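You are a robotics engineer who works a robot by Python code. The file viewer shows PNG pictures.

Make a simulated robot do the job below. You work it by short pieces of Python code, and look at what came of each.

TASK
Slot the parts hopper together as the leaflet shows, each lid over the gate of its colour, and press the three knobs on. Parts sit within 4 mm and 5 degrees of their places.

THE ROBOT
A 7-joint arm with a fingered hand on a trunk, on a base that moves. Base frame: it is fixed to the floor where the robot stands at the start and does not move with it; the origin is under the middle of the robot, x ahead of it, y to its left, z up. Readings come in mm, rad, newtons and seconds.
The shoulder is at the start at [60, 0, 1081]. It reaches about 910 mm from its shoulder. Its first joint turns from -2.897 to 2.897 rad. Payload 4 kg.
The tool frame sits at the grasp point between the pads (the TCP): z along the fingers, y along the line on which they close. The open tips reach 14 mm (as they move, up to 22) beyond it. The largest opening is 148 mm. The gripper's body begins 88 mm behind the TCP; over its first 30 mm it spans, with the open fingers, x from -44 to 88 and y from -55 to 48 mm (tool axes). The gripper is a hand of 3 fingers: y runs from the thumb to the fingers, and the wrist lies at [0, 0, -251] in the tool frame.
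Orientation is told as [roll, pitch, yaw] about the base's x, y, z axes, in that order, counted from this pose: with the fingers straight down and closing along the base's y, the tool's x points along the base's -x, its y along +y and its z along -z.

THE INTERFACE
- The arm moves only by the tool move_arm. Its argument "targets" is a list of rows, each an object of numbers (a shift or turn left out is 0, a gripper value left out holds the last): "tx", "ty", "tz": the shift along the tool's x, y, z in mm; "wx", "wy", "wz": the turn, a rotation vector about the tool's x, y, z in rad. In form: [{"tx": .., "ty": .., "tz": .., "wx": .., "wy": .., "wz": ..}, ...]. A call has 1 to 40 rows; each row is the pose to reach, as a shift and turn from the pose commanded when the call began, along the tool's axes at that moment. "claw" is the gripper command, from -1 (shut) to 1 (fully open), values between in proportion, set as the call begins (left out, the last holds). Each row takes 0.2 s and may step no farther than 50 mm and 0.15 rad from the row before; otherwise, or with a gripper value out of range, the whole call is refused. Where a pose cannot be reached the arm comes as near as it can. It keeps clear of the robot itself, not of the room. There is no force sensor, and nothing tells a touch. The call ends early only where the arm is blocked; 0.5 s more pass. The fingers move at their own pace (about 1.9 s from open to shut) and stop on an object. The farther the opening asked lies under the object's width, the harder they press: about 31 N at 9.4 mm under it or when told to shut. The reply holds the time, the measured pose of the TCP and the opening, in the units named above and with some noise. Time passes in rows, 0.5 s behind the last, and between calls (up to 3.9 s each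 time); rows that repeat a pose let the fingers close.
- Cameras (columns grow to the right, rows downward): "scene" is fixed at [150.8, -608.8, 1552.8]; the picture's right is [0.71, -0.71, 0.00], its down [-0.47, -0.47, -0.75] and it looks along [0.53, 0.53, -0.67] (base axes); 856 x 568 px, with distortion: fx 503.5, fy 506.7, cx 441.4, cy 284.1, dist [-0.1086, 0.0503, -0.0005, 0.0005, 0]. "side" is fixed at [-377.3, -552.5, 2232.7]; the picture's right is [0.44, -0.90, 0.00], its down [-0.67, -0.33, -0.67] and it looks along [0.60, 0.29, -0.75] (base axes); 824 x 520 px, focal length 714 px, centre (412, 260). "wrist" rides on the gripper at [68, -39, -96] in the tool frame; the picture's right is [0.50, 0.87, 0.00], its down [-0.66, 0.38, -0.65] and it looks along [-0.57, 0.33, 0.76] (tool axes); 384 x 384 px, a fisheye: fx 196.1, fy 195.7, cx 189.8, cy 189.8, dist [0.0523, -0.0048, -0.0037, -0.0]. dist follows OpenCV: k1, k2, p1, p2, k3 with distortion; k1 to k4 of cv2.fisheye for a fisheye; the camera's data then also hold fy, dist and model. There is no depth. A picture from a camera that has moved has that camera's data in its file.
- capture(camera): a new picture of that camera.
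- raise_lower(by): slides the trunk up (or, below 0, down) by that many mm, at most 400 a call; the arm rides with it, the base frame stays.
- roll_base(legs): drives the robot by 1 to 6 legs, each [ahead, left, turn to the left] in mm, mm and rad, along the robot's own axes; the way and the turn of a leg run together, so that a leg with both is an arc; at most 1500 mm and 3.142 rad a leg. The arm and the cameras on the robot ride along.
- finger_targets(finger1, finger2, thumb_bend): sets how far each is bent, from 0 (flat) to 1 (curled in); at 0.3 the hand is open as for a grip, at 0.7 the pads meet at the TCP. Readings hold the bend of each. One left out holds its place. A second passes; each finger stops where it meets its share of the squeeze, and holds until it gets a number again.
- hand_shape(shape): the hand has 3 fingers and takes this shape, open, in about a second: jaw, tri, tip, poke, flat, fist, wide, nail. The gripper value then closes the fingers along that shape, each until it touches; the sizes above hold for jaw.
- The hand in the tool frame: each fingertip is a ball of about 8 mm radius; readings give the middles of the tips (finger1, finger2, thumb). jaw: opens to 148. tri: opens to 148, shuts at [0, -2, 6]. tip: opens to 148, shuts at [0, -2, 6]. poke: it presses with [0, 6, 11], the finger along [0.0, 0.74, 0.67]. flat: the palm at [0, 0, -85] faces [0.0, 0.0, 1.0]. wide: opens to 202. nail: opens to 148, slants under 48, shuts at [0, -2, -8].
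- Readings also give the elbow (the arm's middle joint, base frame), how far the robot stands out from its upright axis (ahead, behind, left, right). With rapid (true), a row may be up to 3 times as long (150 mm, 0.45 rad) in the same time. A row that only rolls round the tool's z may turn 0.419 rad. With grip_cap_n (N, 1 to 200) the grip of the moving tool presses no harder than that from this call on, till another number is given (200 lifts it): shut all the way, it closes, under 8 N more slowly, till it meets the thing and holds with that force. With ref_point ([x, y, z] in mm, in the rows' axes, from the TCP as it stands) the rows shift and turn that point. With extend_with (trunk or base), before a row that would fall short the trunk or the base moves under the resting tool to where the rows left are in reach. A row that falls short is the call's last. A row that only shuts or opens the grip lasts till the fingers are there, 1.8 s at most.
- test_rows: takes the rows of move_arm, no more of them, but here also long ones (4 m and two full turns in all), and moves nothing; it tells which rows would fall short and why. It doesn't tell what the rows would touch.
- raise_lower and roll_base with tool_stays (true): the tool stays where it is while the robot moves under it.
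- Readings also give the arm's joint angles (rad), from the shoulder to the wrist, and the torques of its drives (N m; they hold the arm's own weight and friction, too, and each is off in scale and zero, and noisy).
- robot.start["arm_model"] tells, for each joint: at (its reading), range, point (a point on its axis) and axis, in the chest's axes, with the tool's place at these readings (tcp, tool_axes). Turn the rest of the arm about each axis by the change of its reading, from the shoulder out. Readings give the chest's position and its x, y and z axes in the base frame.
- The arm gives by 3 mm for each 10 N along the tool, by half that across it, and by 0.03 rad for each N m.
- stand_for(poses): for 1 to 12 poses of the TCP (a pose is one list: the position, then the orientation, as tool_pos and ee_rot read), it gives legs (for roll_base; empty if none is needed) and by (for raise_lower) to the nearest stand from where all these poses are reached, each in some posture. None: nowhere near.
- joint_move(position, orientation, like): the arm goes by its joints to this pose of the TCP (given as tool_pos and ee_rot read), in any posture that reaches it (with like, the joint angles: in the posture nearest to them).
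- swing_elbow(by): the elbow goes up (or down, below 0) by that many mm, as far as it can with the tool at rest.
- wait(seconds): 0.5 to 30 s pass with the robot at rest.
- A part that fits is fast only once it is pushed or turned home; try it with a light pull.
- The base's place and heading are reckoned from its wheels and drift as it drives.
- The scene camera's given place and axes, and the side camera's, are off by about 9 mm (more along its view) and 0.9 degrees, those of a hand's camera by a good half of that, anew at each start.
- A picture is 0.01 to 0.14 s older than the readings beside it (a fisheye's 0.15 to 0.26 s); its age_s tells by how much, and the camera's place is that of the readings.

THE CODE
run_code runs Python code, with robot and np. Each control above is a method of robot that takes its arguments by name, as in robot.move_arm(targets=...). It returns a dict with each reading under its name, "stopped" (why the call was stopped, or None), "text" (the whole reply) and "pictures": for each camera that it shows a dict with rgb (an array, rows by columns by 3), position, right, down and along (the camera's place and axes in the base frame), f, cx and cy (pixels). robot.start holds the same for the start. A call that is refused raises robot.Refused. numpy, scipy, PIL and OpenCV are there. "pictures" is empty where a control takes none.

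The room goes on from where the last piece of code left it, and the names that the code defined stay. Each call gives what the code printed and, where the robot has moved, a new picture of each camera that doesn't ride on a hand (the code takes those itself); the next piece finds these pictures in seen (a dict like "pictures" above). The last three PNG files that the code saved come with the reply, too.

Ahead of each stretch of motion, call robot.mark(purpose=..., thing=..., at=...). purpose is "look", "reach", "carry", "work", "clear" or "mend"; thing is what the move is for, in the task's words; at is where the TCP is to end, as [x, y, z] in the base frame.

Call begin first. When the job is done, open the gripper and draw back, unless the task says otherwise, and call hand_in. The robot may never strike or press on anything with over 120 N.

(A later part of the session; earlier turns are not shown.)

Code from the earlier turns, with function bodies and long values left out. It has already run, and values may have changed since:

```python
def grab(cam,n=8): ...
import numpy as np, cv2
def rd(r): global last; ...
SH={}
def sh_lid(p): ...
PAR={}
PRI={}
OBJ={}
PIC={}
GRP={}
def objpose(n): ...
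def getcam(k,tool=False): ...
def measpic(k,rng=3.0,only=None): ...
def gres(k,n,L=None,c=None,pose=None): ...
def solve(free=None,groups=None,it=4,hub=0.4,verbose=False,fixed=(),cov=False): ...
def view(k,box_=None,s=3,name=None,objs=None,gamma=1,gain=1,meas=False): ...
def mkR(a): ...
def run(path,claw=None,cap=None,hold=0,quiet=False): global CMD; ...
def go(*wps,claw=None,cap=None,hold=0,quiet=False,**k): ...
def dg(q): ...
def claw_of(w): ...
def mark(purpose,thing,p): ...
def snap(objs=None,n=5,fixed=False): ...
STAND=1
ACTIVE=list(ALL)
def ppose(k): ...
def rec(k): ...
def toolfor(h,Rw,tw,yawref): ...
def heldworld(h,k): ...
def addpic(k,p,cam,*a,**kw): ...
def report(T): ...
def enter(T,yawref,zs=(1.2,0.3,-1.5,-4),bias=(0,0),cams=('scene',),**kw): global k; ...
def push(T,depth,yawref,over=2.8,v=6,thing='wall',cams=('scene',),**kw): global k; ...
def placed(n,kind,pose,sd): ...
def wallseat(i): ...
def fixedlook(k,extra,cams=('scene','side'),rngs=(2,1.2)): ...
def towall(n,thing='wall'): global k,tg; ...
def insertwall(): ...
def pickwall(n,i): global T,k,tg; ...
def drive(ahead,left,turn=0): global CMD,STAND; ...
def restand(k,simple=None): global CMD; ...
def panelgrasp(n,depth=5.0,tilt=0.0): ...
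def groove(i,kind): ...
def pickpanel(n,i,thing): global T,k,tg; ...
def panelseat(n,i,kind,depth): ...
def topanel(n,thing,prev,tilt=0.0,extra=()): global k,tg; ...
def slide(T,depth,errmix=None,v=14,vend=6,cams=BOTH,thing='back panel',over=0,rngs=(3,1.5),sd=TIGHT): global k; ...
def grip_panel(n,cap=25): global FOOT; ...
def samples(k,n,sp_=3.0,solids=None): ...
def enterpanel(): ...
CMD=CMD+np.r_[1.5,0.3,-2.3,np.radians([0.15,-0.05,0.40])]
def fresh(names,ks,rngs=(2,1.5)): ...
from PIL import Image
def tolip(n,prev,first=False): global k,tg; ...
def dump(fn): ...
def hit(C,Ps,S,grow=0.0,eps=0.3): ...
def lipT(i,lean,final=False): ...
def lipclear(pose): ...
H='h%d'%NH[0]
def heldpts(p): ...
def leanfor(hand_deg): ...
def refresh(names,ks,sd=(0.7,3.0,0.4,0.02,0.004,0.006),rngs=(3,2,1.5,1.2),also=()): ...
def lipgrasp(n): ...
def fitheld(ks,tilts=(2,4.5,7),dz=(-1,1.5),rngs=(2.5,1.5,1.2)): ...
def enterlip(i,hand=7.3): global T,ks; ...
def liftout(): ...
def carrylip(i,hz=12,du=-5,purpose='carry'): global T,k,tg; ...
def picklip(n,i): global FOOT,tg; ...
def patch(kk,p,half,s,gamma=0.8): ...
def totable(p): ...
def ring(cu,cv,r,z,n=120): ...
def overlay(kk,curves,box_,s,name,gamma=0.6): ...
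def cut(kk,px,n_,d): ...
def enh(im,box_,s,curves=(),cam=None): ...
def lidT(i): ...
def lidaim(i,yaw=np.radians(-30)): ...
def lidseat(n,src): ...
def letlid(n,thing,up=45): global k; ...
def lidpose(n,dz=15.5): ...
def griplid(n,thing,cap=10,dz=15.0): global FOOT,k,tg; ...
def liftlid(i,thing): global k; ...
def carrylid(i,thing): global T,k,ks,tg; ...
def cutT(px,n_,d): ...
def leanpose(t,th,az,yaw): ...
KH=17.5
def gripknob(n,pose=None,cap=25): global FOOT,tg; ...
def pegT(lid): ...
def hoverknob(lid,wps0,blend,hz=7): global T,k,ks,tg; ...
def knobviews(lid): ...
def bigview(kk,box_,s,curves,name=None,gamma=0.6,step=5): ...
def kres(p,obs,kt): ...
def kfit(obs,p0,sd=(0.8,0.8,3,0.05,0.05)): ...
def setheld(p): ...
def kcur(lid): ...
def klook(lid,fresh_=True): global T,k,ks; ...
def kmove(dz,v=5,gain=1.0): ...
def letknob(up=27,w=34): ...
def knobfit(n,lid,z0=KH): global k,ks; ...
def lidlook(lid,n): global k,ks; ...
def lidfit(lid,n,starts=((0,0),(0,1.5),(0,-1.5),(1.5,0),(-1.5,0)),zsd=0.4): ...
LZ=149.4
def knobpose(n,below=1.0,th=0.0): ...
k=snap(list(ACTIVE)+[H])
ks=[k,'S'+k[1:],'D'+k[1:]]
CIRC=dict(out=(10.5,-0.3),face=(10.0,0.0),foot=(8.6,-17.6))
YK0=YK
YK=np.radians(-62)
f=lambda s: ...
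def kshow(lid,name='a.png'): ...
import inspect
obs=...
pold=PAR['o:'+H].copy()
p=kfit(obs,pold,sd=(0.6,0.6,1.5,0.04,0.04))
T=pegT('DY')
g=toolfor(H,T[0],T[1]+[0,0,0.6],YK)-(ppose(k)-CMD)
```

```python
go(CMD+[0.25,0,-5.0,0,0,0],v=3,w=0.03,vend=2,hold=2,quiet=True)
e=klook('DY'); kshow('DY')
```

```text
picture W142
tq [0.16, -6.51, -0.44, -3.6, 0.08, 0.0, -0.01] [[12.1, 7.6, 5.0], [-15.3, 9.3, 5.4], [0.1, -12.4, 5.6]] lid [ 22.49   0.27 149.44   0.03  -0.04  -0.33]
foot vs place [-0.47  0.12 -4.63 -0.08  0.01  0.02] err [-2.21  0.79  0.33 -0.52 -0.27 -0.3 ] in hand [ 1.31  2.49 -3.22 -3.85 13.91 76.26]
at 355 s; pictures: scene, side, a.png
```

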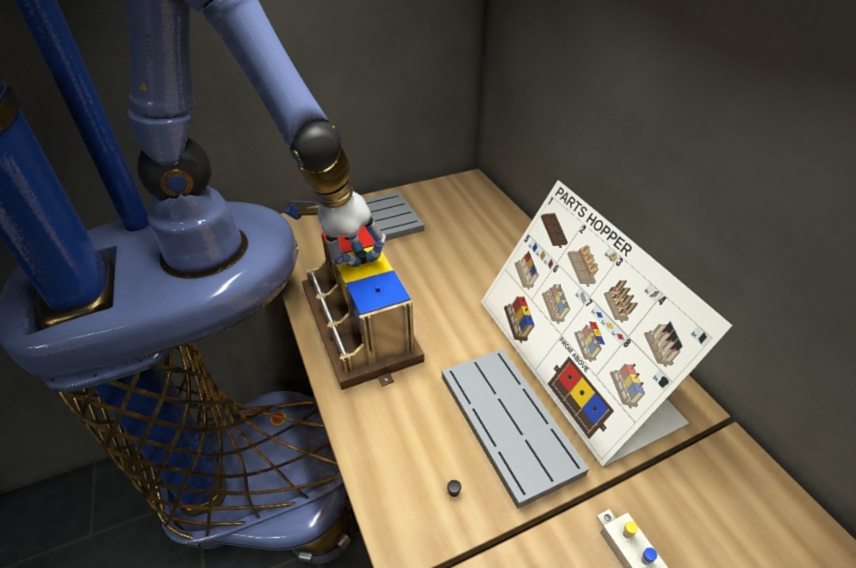

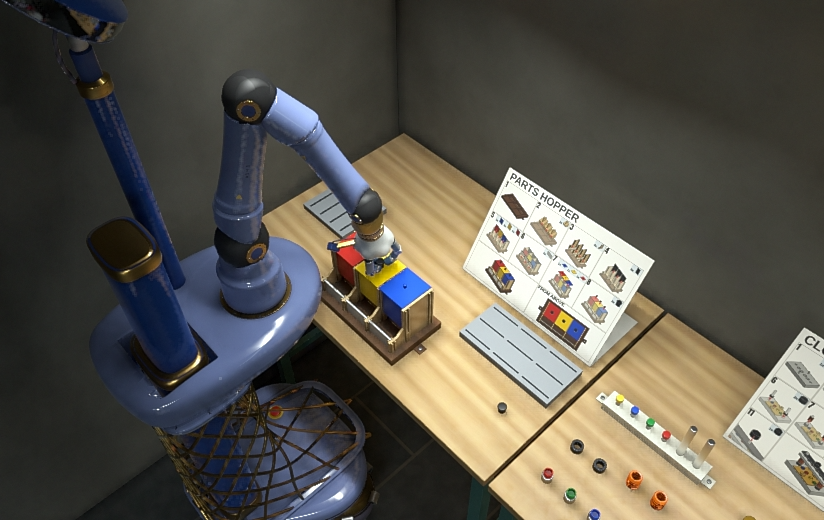

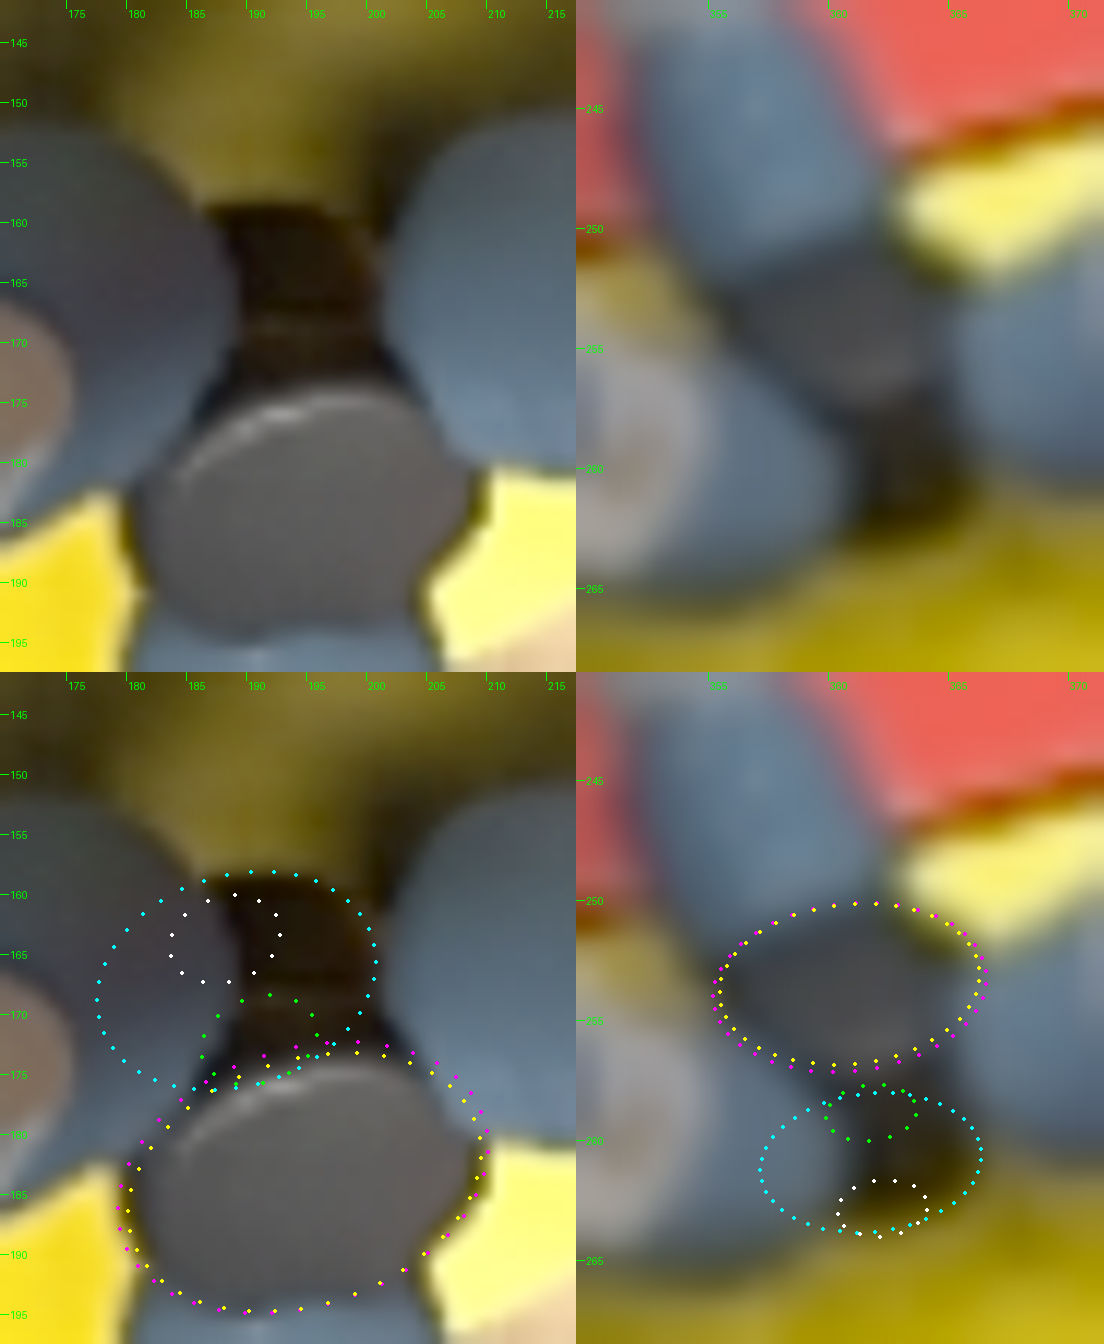

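```python
m=ppose(k); Rh=mkR(m[3:])
def tipsw(m,tips):
    Rh=mkR(m[3:]); out=[]
    for x,y,z in tips:
        v=np.array([-x,y+2.0*0,0.]); r=np.linalg.norm(v); v=v*(r+2)/r; v[2]=-(z+5.0)
        out.append(m[:3]+Rh@v)
    return np.array(out)
S=tipsw(m,last['fingertips']); lz=objpose('DY')[1][2]
print(dg(m),'lid top',lz); print(S.round(1),(S[:,2]-10-lz).round(1))
print(last.keys()); print(last['opening'] if 'opening' in last else '')
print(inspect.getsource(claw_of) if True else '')
```

```text
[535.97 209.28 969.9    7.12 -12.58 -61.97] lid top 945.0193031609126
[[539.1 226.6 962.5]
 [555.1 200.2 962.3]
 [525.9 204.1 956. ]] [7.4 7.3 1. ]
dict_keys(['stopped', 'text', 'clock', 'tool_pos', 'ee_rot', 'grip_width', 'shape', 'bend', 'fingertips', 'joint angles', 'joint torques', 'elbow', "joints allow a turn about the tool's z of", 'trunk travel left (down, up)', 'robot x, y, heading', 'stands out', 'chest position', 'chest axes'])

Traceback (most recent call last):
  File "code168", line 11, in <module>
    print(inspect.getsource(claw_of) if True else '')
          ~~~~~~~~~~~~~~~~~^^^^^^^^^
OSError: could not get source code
at 355 s; pictures: none, as the robot has not moved
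```

```python
print(last['grip_width'],last['bend'])
def sph(m,w):
    Rh=mkR(m[3:]); r=8+w/2+2
    return np.array([m[:3]+Rh@[r*np.cos(a),r*np.sin(a),-10.6] for a in np.radians([150,30,-90])])
pc=objpose('DY')[1]; err=ppose(k)-CMD
m0=ppose(k)+[0,0,1.4,0,0,0]
m1=np.r_[pc+[0,0,KH+1.5+10]-mkR([0,0,YK])@[0.5,0.8,0],0,0,YK]
print(dg(m0),dg(m1))
for w in (26,28,30):
    for s in (0,0.25,0.5,0.75,1):
        m_=m0+(m1-m0)*s; S=sph(m_,w)
        print(w,s,'rad',(np.hypot(*(S[:,:2]-pc[:2]).T)-20).round(1),'lid',(S[:,2]-10-pc[2]).round(1))
print(CIRC)
```

```text
17.0 [0.67, 0.65, 0.66]
[535.97 209.28 971.3    7.12 -12.58 -61.97] [538.98 209.71 974.02   0.     0.   -62.  ]
26 0 rad [3.8 0.9 3.3] lid [9.  8.8 0.3]
26 0.25 rad [3.6 1.3 3.6] lid [8.8 8.6 2.2]
26 0.5 rad [3.5 1.6 3.7] lid [8.6 8.5 4.2]
26 0.75 rad [3.3 1.9 3.8] lid [8.5 8.4 6.3]
26 1 rad [3.1 2.2 3.8] lid [8.4 8.4 8.4]
28 0 rad [4.8 1.9 4.3] lid [9.1 8.9 0. ]
28 0.25 rad [4.6 2.3 4.6] lid [8.9 8.7 2. ]
28 0.5 rad [4.5 2.6 4.7] lid [8.7 8.6 4.1]
28 0.75 rad [4.3 2.9 4.8] lid [8.5 8.5 6.2]
28 1 rad [4.1 3.2 4.8] lid [8.4 8.4 8.4]
30 0 rad [5.7 2.9 5.3] lid [ 9.3  9.  -0.2]
30 0.25 rad [5.6 3.3 5.5] lid [9.  8.8 1.8]
30 0.5 rad [5.4 3.6 5.7] lid [8.8 8.6 4. ]
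30 0.75 rad [5.3 3.9 5.8] lid [8.6 8.5 6.2]
30 1 rad [5.1 4.2 5.8] lid [8.4 8.4 8.4]
{'out': (10.5, -0.3), 'face': (10.0, 0.0), 'foot': (8.6, -17.6)}
at 355 s; pictures: none, as the robot has not moved
```

```python
mark('mend','knob (grip anew, upright, to press it home)',m1)
m=ppose(k); Rk,tk=heldworld(H,k); ft=tk+Rk@[0,0,-KH+2]
a=m[3:]+(m1[3:]-m[3:])*0.14; Rn=mkR(a); Ro=mkR(m[3:])
mA=np.r_[ft+Rn@Ro.T@(m[:3]-ft)+[0,0,1.2],a]
print(dg(mA-m),(sph(mA,28)[:,2]-10-pc[2]).round(1))
run([mA-err])
pth=[mA+(m1-mA)*s-err for s in (0.2,0.5,0.8,0.95,1.0)]
run(pth,claw=claw_of(28),hold=1)
print(last['grip_width'],last['fingertips'])
Hk2=H
```

```text
[ 0.56  0.31  1.3  -1.    1.76 -0.  ] [8.5 8.3 0.7]
t 356.0 pose [536.63 210.17 971.55   6.15 -10.76 -61.86] err [-2.1   1.37  0.68 -0.5  -0.21 -0.18] w 16.9
   tips [[12.1, 7.6, 5.0], [-15.3, 9.3, 5.4], [0.1, -12.4, 5.6]] q [-0.052, 0.138, -0.665, 2.525, 0.623, 0.494, -1.646] tq [-0.23, -5.69, -0.5, -3.96, 0.04, 0.07, -0.02] cz 1150.4
t 357.6 pose [540.31 209.72 974.75   0.24  -0.21 -61.88] err [-0.87  0.8   1.06 -0.28 -0.48 -0.18] w 28.0
   tips [[18.7, 11.3, 6.2], [-19.3, 11.6, 5.7], [0.4, -21.1, 6.4]] q [-0.344, 0.215, -0.817, 2.417, 0.291, 0.593, -1.19] tq [0.32, -6.2, -0.96, -4.02, 0.02, -0.03, -0.03] cz 1149.9
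28.0 [[18.7, 11.3, 6.2], [-19.3, 11.6, 5.7], [0.4, -21.1, 6.4]]
at 358 s; pictures: scene, side
```

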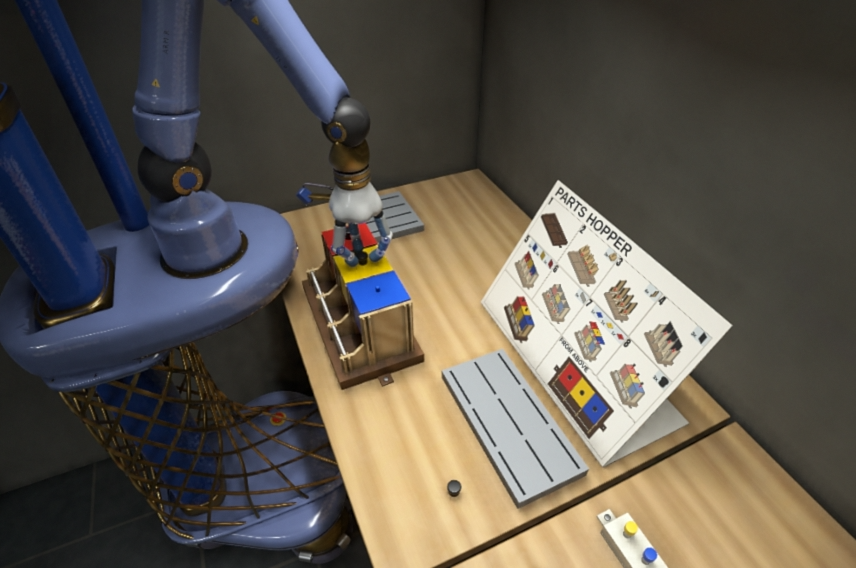

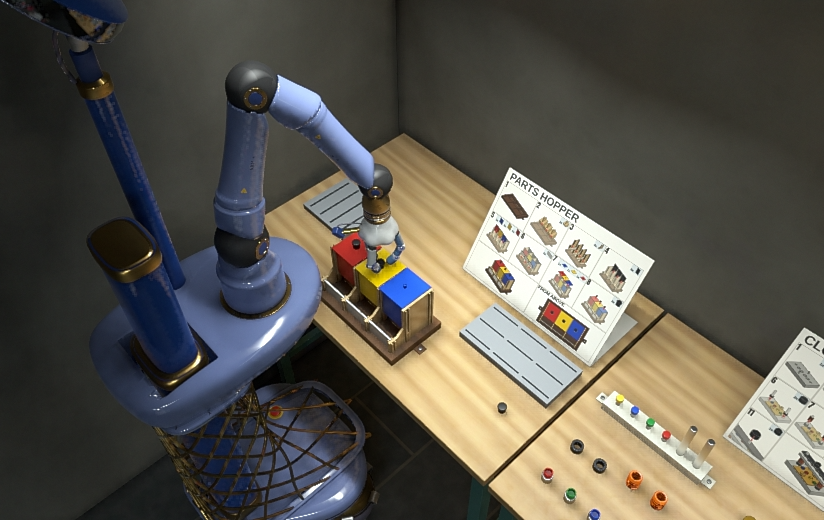

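```python
knobfit('KY','DY',z0=KH+1)
print('hand',dg(ppose(k)),'err',dg(ppose(k)-CMD))
def kcur2(n,lid):
    R,t=objpose(lid); Rk,tk=objpose(n)
    return [(ring(0,0,r_,z_,40)@Rk.T+tk,cl) for (r_,z_),cl in zip(CIRC.values(),[(255,0,255),(255,255,0),(0,255,255)])]
def kshow2(n,lid,name='a.png'):
    c_=getcam(ks[1]); u_,v_=c_.proj((objpose(lid)[1]+[0,0,12])[None])[0].round().astype(int); bx=(u_-11,v_-14,u_+11,v_+14)
    u_,v_=getcam(k).proj((objpose(lid)[1]+[0,0,10])[None])[0].round().astype(int)
    Image.fromarray(np.vstack([np.hstack([bigview(k,(u_-24,v_-28,u_+24,v_+28),12,cc),bigview(ks[1],bx,24,cc)]) for cc in ([],kcur2(n,lid))])).save(name)
kshow2('KY','DY')
```

```text
picture W143
o:DY [ 22.14  -0.13 149.64   0.47   0.2   -0.1 ]
o:KY [ 22.64   0.34 169.18   0.01  -0.04  -0.  ]
knob top over lid 19.54
W143 base:105/106/0.21 rackW:70/70/0.16 rackP:19/20/0.07 k3:36/36/0.27 A0:110/118/0.32 A1:94/95/0.19 A2:63/63/0.25 A3:132/136/0.35 G0:19/19/0.24 G2:22/22/0.28 G1:20/20/0.09 L0:54/54/0.37 L1:50/50/0.25 L2:63/63/0.78 DB:81/81/0.18 DY:103/125/0.29 DR:113/185/0.81 KR:15/34/0.80 KY:26/28/0.33
S143 DY:40/41/0.11 KY:23/26/0.23
D143 DY:46/46/0.35 KY:20/20/0.17
hand [539.16 209.58 974.39   0.21  -0.27 -62.03] err [-2.02  0.66  0.7  -0.32 -0.54 -0.33]
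at 358 s; pictures: a.png
```

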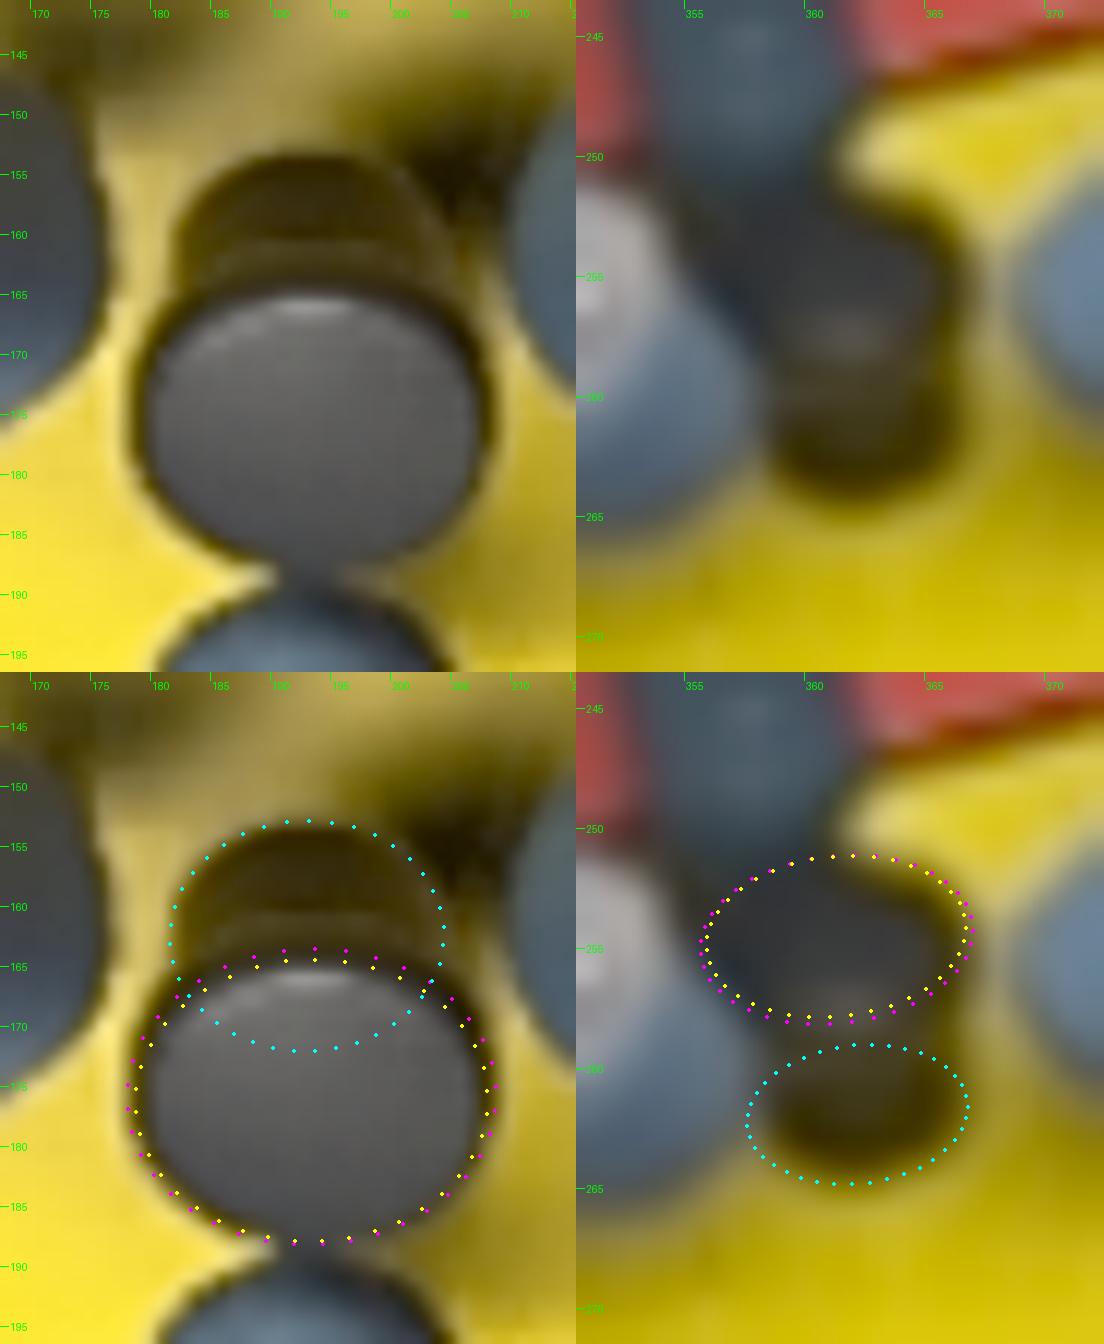

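```python
m=lidfit('DR','KR',starts=((0,0),(0,1.5),(0,3),(0,-1.5),(1.5,2),(-1.5,2)))
print(dg(m))
view(k,(0,0,384,384),3,'a.png',['DR','KR','DY','A3','A2'])
```

```text
180 [ 22.3   88.73 149.28  -0.04   0.09  -0.44]
   184 [ 22.33  88.79 149.25  -0.08   0.08  -0.44]
   184 [ 22.3   88.93 149.28  -0.05   0.01  -0.21]
   143 [ 22.18  87.95 149.53   0.18   0.14  -0.06]
   184 [ 22.36  88.81 149.24  -0.07   0.08  -0.4 ]
   184 [ 22.3   88.82 149.26  -0.08   0.06  -0.44]
[ 22.33  88.79 149.25  -0.08   0.08  -0.44]
at 358 s; pictures: a.png
```

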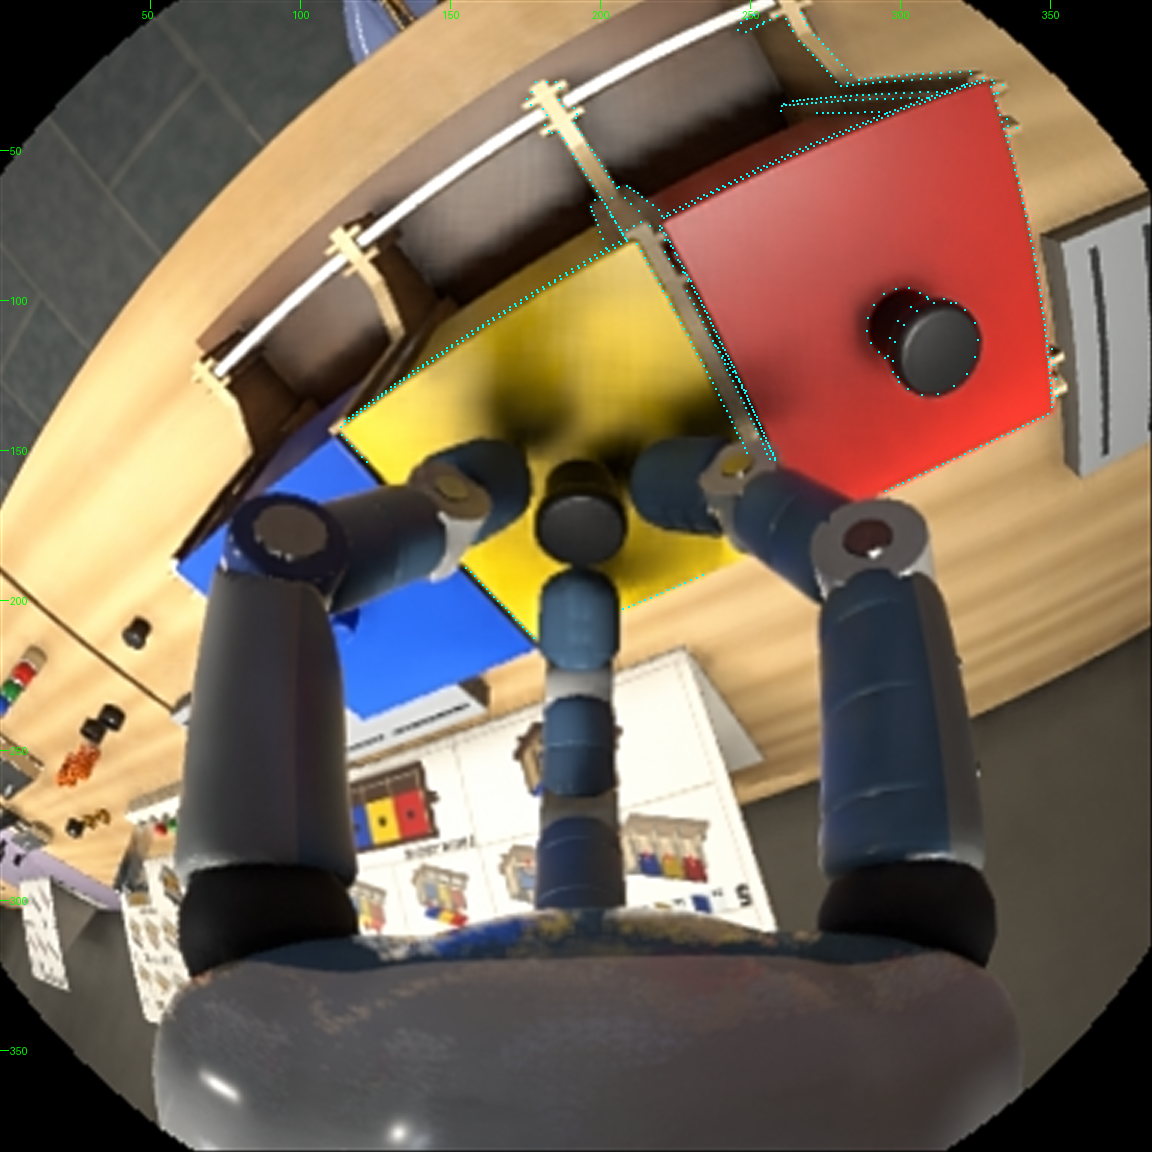

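```python
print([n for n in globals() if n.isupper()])
print(OBJ['DR'])
for n in ['A0','A1','A2','A3','DB','DY','DR','G2','B2' if 'B2' in OBJ else 'L2']:
    print(n,dg(PAR['o:'+n]))
print(list(ACTIVE))
```

```text
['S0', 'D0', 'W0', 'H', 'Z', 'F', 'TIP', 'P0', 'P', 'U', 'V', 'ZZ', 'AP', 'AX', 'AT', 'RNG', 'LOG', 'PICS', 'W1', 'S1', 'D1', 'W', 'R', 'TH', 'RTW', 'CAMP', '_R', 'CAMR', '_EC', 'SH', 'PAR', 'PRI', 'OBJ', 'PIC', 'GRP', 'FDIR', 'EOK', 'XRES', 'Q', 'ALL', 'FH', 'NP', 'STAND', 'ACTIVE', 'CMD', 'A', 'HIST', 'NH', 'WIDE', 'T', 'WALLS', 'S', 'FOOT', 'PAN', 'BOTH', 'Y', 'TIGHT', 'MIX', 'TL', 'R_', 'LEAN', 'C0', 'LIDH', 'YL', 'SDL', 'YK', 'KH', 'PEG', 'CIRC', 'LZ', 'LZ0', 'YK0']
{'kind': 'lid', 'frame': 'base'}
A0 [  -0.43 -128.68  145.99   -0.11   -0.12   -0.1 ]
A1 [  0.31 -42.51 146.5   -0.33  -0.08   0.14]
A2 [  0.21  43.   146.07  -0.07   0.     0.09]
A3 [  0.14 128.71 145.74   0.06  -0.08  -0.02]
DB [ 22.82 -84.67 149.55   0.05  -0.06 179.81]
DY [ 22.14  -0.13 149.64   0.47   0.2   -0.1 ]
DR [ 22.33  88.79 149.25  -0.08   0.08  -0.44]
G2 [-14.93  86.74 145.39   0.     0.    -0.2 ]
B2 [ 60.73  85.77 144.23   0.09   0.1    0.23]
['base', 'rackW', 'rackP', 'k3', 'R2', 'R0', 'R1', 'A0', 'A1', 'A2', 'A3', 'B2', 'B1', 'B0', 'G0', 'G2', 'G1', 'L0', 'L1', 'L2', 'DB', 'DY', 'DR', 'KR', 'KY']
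at 358 s; pictures: none, as the robot has not moved
```

```python
print(type(SH),list(SH.keys()))
print(SH['lid'])
print([kk for kk in PIC if kk[0]=='W'][-22:])
print(PIC['W143'].keys() if isinstance(PIC['W143'],dict) else type(PIC['W143']))
print({a:b for a,b in PIC['W143'].items() if a not in('img','rgb','im','pic','lin','g')} if isinstance(PIC['W143'],dict) else '')
```

```text
<class 'dict'> ['base', 'ramp', 'rackW', 'rackP', 'back', 'gate', 'lip', 'lid', 'knob', 'wall']
<function sh_lid at 0x7f7f26f43380>
['W122', 'W123', 'W124', 'W125', 'W126', 'W127', 'W128', 'W129', 'W130', 'W131', 'W132', 'W133', 'W134', 'W135', 'W136', 'W137', 'W138', 'W139', 'W140', 'W141', 'W142', 'W143']
dict_keys(['cam', 'c0', 'R', 't', 'stand', 'objs', 'tips', 'twin', 'rd', 'sm', 'sp0', 'sp1', 'sp2'])
{'cam': 'wrist', 'c0': <Cam object at 0x7f7f26984a50>, 'R': array([[-0.14,  0.99,  0.  ],
       [ 0.99,  0.14,  0.  ],
       [ 0.  ,  0.  , -1.  ]]), 't': array([577.16,  10.14, 974.89]), 'stand': 3, 'objs': ['base', 'rackW', 'rackP', 'k3', 'R2', 'R0', 'R1', 'A0', 'A1', 'A2', 'A3', 'B2', 'B1', 'B0', 'G0', 'G2', 'G1', 'L0', 'L1', 'L2', 'DB', 'DY', 'DR', 'KR', 'KY'], 'tips': array([[ 18.7,  11.3,   6.2],
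       [-19.3,  11.6,   5.7],
       [  0.4, -21.1,   6.4]]), 'twin': None, 'rd': {'stopped': None, 'text': "clock: 357.6\ntool_pos: [577.1, 10.3, 974.8]\nee_rot: [0.005, 0.002, -1.434]\ngrip_width: 28.0\nshape: jaw\nbend: [0.63, 0.63, 0.62]\nfingertips: [[18.7, 11.3, 6.2], [-19.3, 11.6, 5.7], [0.4, -21.1, 6.4]]\njoint angles: [-0.344, 0.215, -0.817, 2.417, 0.291, 0.593, -1.19]\njoint torques: [0.32, -6.2, -0.96, -4.02, 0.02, -0.03, -0.03]\nelbow: [460.3, 186.8, 1475.1]\njoints allow a turn about the tool's z of: [5.061, -1.92]\ntrunk travel left (down, up): [-586.0, 4.0]\nrobot x, y, heading: [310.5, 235.3, -0.354]\nstands out: [387.0, 346.0, 327.0, 279.0]\nchest position: [309.5, 233.9, 1149.9]\nchest axes: [[0.9388, -0.3446, -0.0001], [0.3446, 0.9388, -0.0001], [0.0001, 0.0, 1.0]]", 'clock': 357.6, 'tool_pos': [577.1, 10.3, 974.8], 'ee_rot': [0.005, 0.002, -1.434], 'grip_width': 28.0, 'shape': 'jaw', 'bend': [0.63, 0.63, 0.62], 'fingertips': [[18.7, 11.3, 6.2], [-19.3, 11.6, 5.7], [0.4, -21.1, 6.4]], 'joint angles': [-0.344, 0.215, -0.817, 2.417, 0.291, 0.593, -1.19], 'joint torques': [0.32, -6.2, -0.96, -4.02, 0.02, -0.03, -0.03], 'elbow': [460.3, 186.8, 1475.1], "joints allow a turn about the tool's z of": [5.061, -1.92], 'trunk travel left (down, up)': [-586.0, 4.0], 'robot x, y, heading': [310.5, 235.3, -0.354], 'stands out': [387.0, 346.0, 327.0, 279.0], 'chest position': [309.5, 233.9, 1149.9], 'chest axes': [[0.9388, -0.3446, -0.0001], [0.3446, 0.9388, -0.0001], [0.0001, 0.0, 1.0]]}, 'sm': array([[[0.34, 0.16, 0.02],
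        [0.1 , 0.02, 0.04],
        [0.18, 0.04, 0.36],
        ...,
        [0.27, 0.11, 0.22],
        [0.36, 0.26, 0.42],
        [0.2 , 0.5 , 0.56]],

       [[0.23, 0.06, 0.2 ],
        [0.29, 0.05, 0.05],
        [0.23, 0.18, 0.22],
        ...,
        [0.61, 0.6 , 0.38],
        [0.38, 0.47, 0.53],
        [0.1 , 0.13, 0.45]],

       [[0.17, 0.33, 0.47],
        [0.16, 0.27, 0.15],
        [0.37, 0.36, 0.23],
        ...,
        [0.25, 0.48, 0.36],
        [0.22, 0.15, 0.44],
        [0.34, 0.17, 0.58]],

       ...,

       [[0.38, 0.42, 0.66],
        [0.22, 0.39, 0.29],
        [0.34, 0.45, 0.38],
        ...,
        [0.14, 0.07, 0.21],
        [0.19, 0.06, 0.25],
        [0.22, 0.3 , 0.6 ]],

       [[0.38, 0.4 , 0.3 ],
        [0.08, 0.24, 0.23],
        [0.18, 0.35, 0.35],
        ...,
        [0.4 , 0.28, 0.28],
        [0.12, 0.1 , 0.12],
        [0.3 , 0.22, 0.26]],

       [[0.52, 0.52, 0.52],
        [0.06, 0.08, 0.22],
        [0.04, 0.06, 0.1 ],
        ...,
        [0.09, 0.25, 0.13],
        [0.15, 0.35, 0.33],
        [0.06, 0.38, 0.38]]], shape=(384, 384, 3), dtype=float32), 'sp0': array([[ 0.85, -0.45,  0.32, ..., -0.22,  0.49,  0.24],
       [-0.07,  0.73,  0.09, ...,  1.13,  0.42, -0.27],
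       [ 0.48, -0.39,  0.54, ...,  0.11,  0.17,  0.55],
       ...,
       [ 0.49,  0.15,  0.46, ..., -0.32,  0.28,  0.13],
       [ 0.55, -0.14,  0.26, ...,  1.08, -0.34,  0.84],
       [ 0.98, -0.11, -0.09, ..., -0.5 ,  0.51, -0.46]], shape=(384, 384), dtype=float32), 'sp1': array([[ 0.45, -0.05, -0.1 , ..., -0.45, -0.15,  1.25],
       [-0.14, -0.  ,  0.23, ...,  1.09,  0.91, -0.54],
       [ 0.67, -0.  ,  0.51, ...,  0.76, -0.33,  0.49],
       ...,
       [ 0.34,  0.46,  0.22, ..., -0.13, -0.1 ,  0.72],
       [ 0.46,  0.14,  0.56, ...,  0.71, -0.23,  0.25],
       [ 1.01, -0.21, -0.2 , ..., -0.07,  0.68,  0.44]], shape=(384, 384), dtype=float32), 'sp2': array([[-0.04, -0.07,  0.51, ...,  0.15,  0.22,  0.87],
       [ 0.24, -0.01,  0.17, ...,  0.4 ,  0.77,  0.18],
       [ 1.08, -0.34,  0.26, ...,  0.48,  0.29,  0.71],
       ...,
       [ 1.27, -0.02,  0.41, ...,  0.17,  0.06,  1.38],
       [-0.04,  0.21,  0.52, ...,  0.74, -0.26,  0.16],
       [ 1.07,  0.13, -0.27, ..., -0.48,  0.76,  0.45]], shape=(384, 384), dtype=float32)}
at 358 s; pictures: none, as the robot has not moved
```

```python
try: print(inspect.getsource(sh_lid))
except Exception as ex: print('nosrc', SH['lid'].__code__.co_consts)
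def track(lid,kk_list,ys,x0=22.3):
    keep=PAR['o:'+lid].copy(); pk=PRI['o:'+lid]; out=[]
    saved={g:GRP[g] for g in GRP if g[1]==lid}
    for y in ys:
        m=np.array([x0,y,LZ,0,0,keep[5] if abs(keep[5])>1 else 0]); PAR['o:'+lid]=m.copy(); PRI['o:'+lid]=(m,np.array([2.5,2.5,0.3,0.004,0.004,0.03]))
        for g in [g for g in GRP if g[1]==lid]: del GRP[g]
        for r_ in (2,1.5,1.2):
            [measpic(kk,r_,only=[lid]) for kk in kk_list]; gs=[g for g in GRP if g[0] in kk_list and g[1]==lid]
            if gs: solve(['o:'+lid],gs,it=2)
        sc=sum(np.exp(-0.5*np.asarray(gres(*g))**2).sum() for g in GRP if g[0] in kk_list and g[1]==lid); out.append((sc,PAR['o:'+lid].copy()))
    for g in [g for g in GRP if g[1]==lid]: del GRP[g]
    GRP.update(saved); PAR['o:'+lid]=keep; PRI['o:'+lid]=pk
    return max(out,key=lambda a:a[0])
for i in range(126,144):
    kk='W%d'%i
    if 'DR' not in PIC[kk]['objs']: continue
    a=track('DR',[kk],(85,87,89))
    s=[x for x in ('S%d'%i,'D%d'%i) if x in PIC]
    b=track('DR',s,(85,87,89)) if s else (0,np.zeros(6))
    print(kk,PIC[kk]['rd']['clock'],'w',PIC[kk]['rd']['grip_width'],'hand',ppose(kk)[:3].round(0),'| wrist',round(a[0]),dg(a[1])[[0,1,5]],'| fixed',round(b[0]),dg(b[1])[[0,1,5]])
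```

```text
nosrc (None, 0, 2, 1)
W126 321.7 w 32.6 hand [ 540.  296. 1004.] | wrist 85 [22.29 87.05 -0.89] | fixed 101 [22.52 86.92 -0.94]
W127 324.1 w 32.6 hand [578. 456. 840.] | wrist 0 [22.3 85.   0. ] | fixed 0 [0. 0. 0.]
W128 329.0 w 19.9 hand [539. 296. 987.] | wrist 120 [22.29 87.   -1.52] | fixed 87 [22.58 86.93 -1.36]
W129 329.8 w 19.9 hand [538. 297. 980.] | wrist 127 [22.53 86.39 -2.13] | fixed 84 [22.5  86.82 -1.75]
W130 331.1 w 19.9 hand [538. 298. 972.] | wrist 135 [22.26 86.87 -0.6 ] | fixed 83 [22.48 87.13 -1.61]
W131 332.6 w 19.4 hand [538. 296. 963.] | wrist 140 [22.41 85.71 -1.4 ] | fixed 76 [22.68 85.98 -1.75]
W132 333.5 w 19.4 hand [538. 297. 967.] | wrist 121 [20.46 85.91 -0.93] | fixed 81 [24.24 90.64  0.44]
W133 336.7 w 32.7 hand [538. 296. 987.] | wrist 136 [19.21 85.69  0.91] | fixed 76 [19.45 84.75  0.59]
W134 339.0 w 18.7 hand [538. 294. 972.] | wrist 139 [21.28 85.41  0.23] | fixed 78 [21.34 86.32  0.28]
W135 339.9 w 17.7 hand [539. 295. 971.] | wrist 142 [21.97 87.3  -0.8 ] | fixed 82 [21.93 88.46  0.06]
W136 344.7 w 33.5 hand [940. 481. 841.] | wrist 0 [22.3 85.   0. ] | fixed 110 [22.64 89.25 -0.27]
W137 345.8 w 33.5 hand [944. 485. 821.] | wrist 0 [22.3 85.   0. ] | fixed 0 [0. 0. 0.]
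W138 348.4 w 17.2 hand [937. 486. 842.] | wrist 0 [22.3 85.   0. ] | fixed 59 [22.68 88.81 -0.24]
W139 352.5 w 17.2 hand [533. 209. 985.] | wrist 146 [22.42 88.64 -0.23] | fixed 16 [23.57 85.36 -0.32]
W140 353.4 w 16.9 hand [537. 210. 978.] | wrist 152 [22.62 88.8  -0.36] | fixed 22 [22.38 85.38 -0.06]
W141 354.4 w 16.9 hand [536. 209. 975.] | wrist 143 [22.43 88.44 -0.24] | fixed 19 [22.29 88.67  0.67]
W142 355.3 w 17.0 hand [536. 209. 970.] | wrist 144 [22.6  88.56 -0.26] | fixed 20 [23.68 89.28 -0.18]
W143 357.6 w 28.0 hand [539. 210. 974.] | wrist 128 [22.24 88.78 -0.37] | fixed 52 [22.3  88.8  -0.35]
at 358 s; pictures: none, as the robot has not moved
```

```python
print('knob',objpose('KY')[1],'hand',dg(ppose(k)))
kt=objpose('KY')[1].copy()
mark('work','knob (press it home on the yellow lid)',ppose(k)+[0,0,-2.3,0,0,0])
run([CMD.copy()],claw=-1,cap=25)
cg=CMD.copy(); tq0=np.array(last['joint torques'])
go(cg+[0,0,-5.5,0,0,0],v=2.0,vend=1.5,hold=1)
p=lidlook('DY','KY'); kshow2('KY','DY')
```

```text
knob [540.05 209.7  964.76] hand [539.16 209.58 974.39   0.21  -0.27 -62.03]
t 358.9 pose [540.22 209.69 974.75   0.24  -0.21 -61.88] err [-0.96  0.77  1.06 -0.28 -0.48 -0.18] w 20.1
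   tips [[12.9, 8.1, 4.8], [-12.6, 8.7, 5.6], [0.1, -16.0, 3.6]] q [-0.344, 0.215, -0.815, 2.417, 0.291, 0.593, -1.192] tq [0.05, -6.63, -1.04, -4.07, -0.03, -0.01, -0.01] cz 1149.9
t 359.9 pose [539.66 209.48 972.15   0.32  -0.23 -61.99] err [-1.53  0.56  3.96 -0.2  -0.5  -0.29] w 20.3
   tips [[12.9, 8.1, 4.8], [-12.6, 8.7, 5.6], [0.5, -14.6, 4.0]] q [-0.332, 0.227, -0.805, 2.419, 0.311, 0.583, -1.21] tq [-0.16, -5.57, -0.92, -2.3, -0.12, 0.05, 0.02] cz 1150.0
picture W144
DY [ 21.71  -0.05 149.79   0.6    0.19  -0.06] hand [539.67 209.41 970.95   0.26  -0.32 -61.95] err [-1.51  0.5   2.76 -0.27 -0.59 -0.26] tq [-5.57, -2.3]
at 360 s; pictures: scene, side, a.png
```

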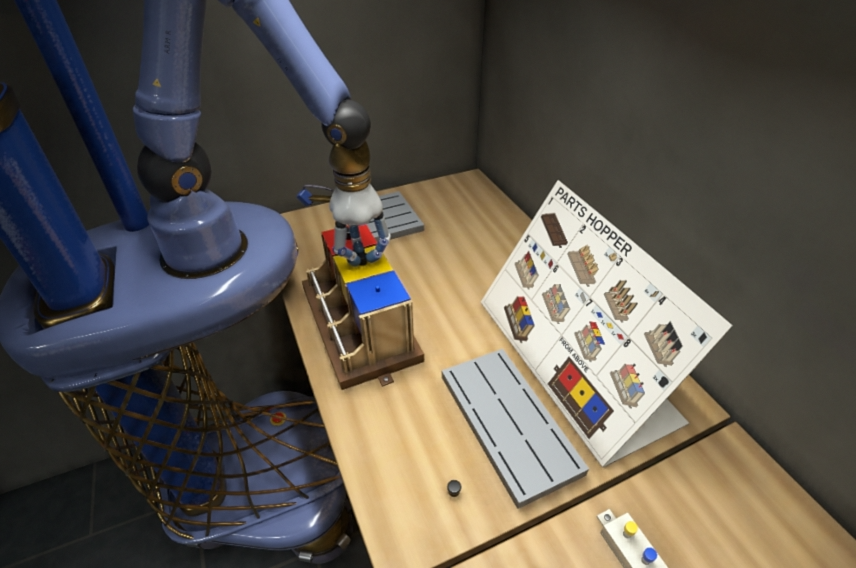

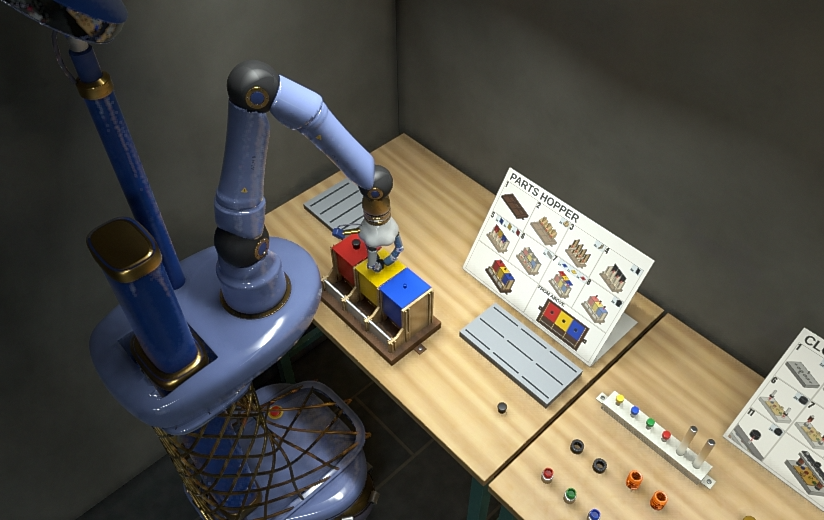

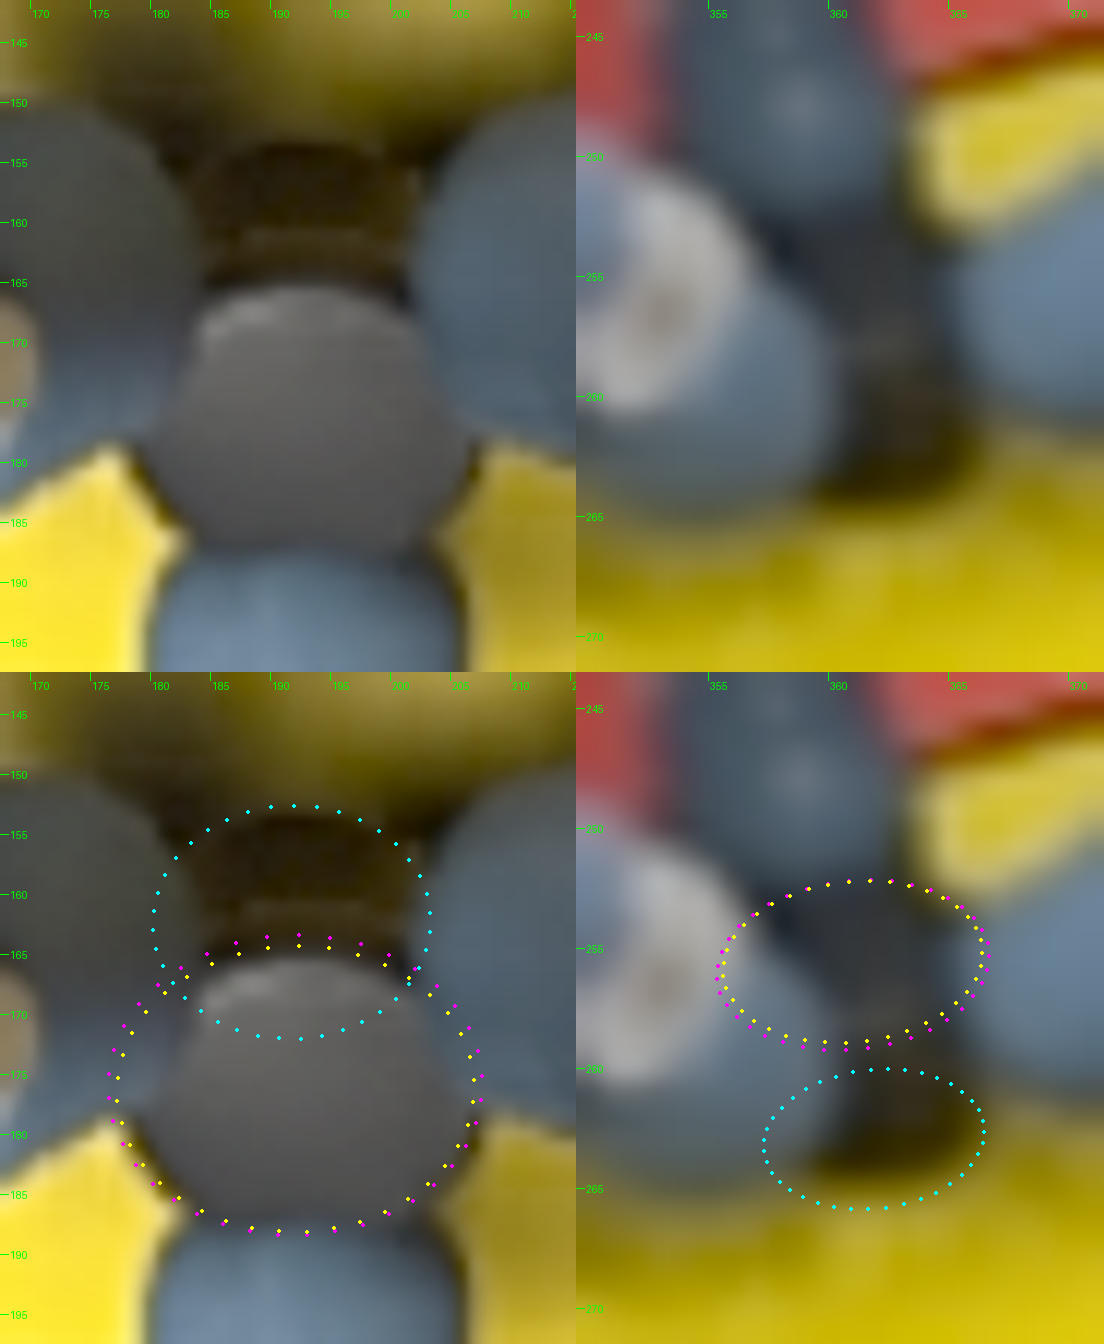

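```python
go(CMD+[0,0,-2.0,0,0,0],v=1.5,vend=1.5,hold=1)
p=lidlook('DY','KY'); zpress=ppose(k)[2]; kpress=k
mark('work','knob (light pull)',ppose(k)+[0,0,3.5,0,0,0])
up=np.r_[CMD[:2],zpress-0.7+3.5,CMD[3:]]
go(up,v=3,vend=1.5,hold=2)
def lidlook2(lid,n,dz):
    global k,ks
    k=snap(list(ACTIVE)); rec(k); ks=[k,'S'+k[1:],'D'+k[1:]]
    addpic(ks[1],grab('scene',6),'scene',last,STAND,list(ACTIVE),k); addpic(ks[2],grab('side',6),'side',last,STAND,list(ACTIVE),k)
    for g in [g for g in GRP if g[1] in(lid,n)]: del GRP[g]
    oth=[o for o in ACTIVE if o not in(n,lid)]
    for r_ in (4,2.5,1.5,1.2):
        measpic(k,r_,only=oth); solve(['p:'+k],[g for g in GRP if g[0]==k],it=3)
    p0=PAR['o:'+lid].copy(); out=[]
    for z in dz:
        m=p0.copy(); m[2]=LZ+z; m[3:5]=0; PAR['o:'+lid]=m.copy(); PRI['o:'+lid]=(m,np.array([2,2,2,0.03,0.03,0.03]))
        for r_ in (2.5,1.5,1.2):
            [measpic(kk,r_,only=[lid]) for kk in ks]; solve(['o:'+lid],[g for g in GRP if g[0] in ks and g[1]==lid],it=2)
        sc=sum(np.exp(-0.5*np.asarray(gres(*g))**2).sum() for g in GRP if g[0] in ks and g[1]==lid); out.append((sc,PAR['o:'+lid].copy()))
    for s_,p in out: print('  ',round(s_),dg(p))
    m=max(out,key=lambda a:a[0])[1]; PAR['o:'+lid]=m.copy(); PAR['o:'+n][:3]=m[:3]+[0,0,KH]
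    print('hand',dg(ppose(k)),'err',dg(ppose(k)-CMD)); return m
m=lidlook2('DY','KY',(0,1.5,3,4.5))
kshow2('KY','DY')
```

```text
t 360.8 pose [539.79 209.42 971.65   0.32  -0.23 -61.99] err [-1.4   0.5   5.46 -0.2  -0.5  -0.29] w 20.8
   tips [[12.8, 7.8, 4.4], [-12.6, 8.7, 5.6], [-0.8, -16.7, 3.4]] q [-0.328, 0.229, -0.803, 2.419, 0.314, 0.583, -1.213] tq [-0.06, -4.4, -0.55, -1.54, -0.11, -0.05, 0.02] cz 1150.2
picture W145
DY [ 21.71  -0.15 149.66   0.52   0.05  -0.14] hand [539.77 209.38 970.51   0.23  -0.34 -61.96] err [-1.42  0.46  4.32 -0.29 -0.61 -0.26] tq [-4.4, -1.54]
t 361.9 pose [539.23 210.07 974.65   0.27  -0.26 -61.88] err [-1.96  1.15  1.34 -0.25 -0.53 -0.18] w 20.7
   tips [[13.4, 8.3, 4.8], [-13.3, 7.8, 5.0], [0.2, -16.6, 5.1]] q [-0.342, 0.213, -0.813, 2.421, 0.29, 0.592, -1.189] tq [0.18, -6.15, -0.9, -4.05, 0.05, -0.06, -0.05] cz 1150.1
picture W146
   192 [ 20.8    0.33 151.69   0.78  -0.8   -0.07]
   192 [ 20.77   0.33 151.72   0.8   -0.8   -0.07]
   195 [ 21.16   0.41 152.46   0.02   0.81   0.13]
   194 [ 21.13   0.41 152.5    0.03   0.8    0.14]
hand [539.17 209.84 973.61   0.24  -0.32 -61.99] err [-2.02  0.92  0.3  -0.28 -0.59 -0.29]
at 362 s; pictures: scene, side, a.png
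```

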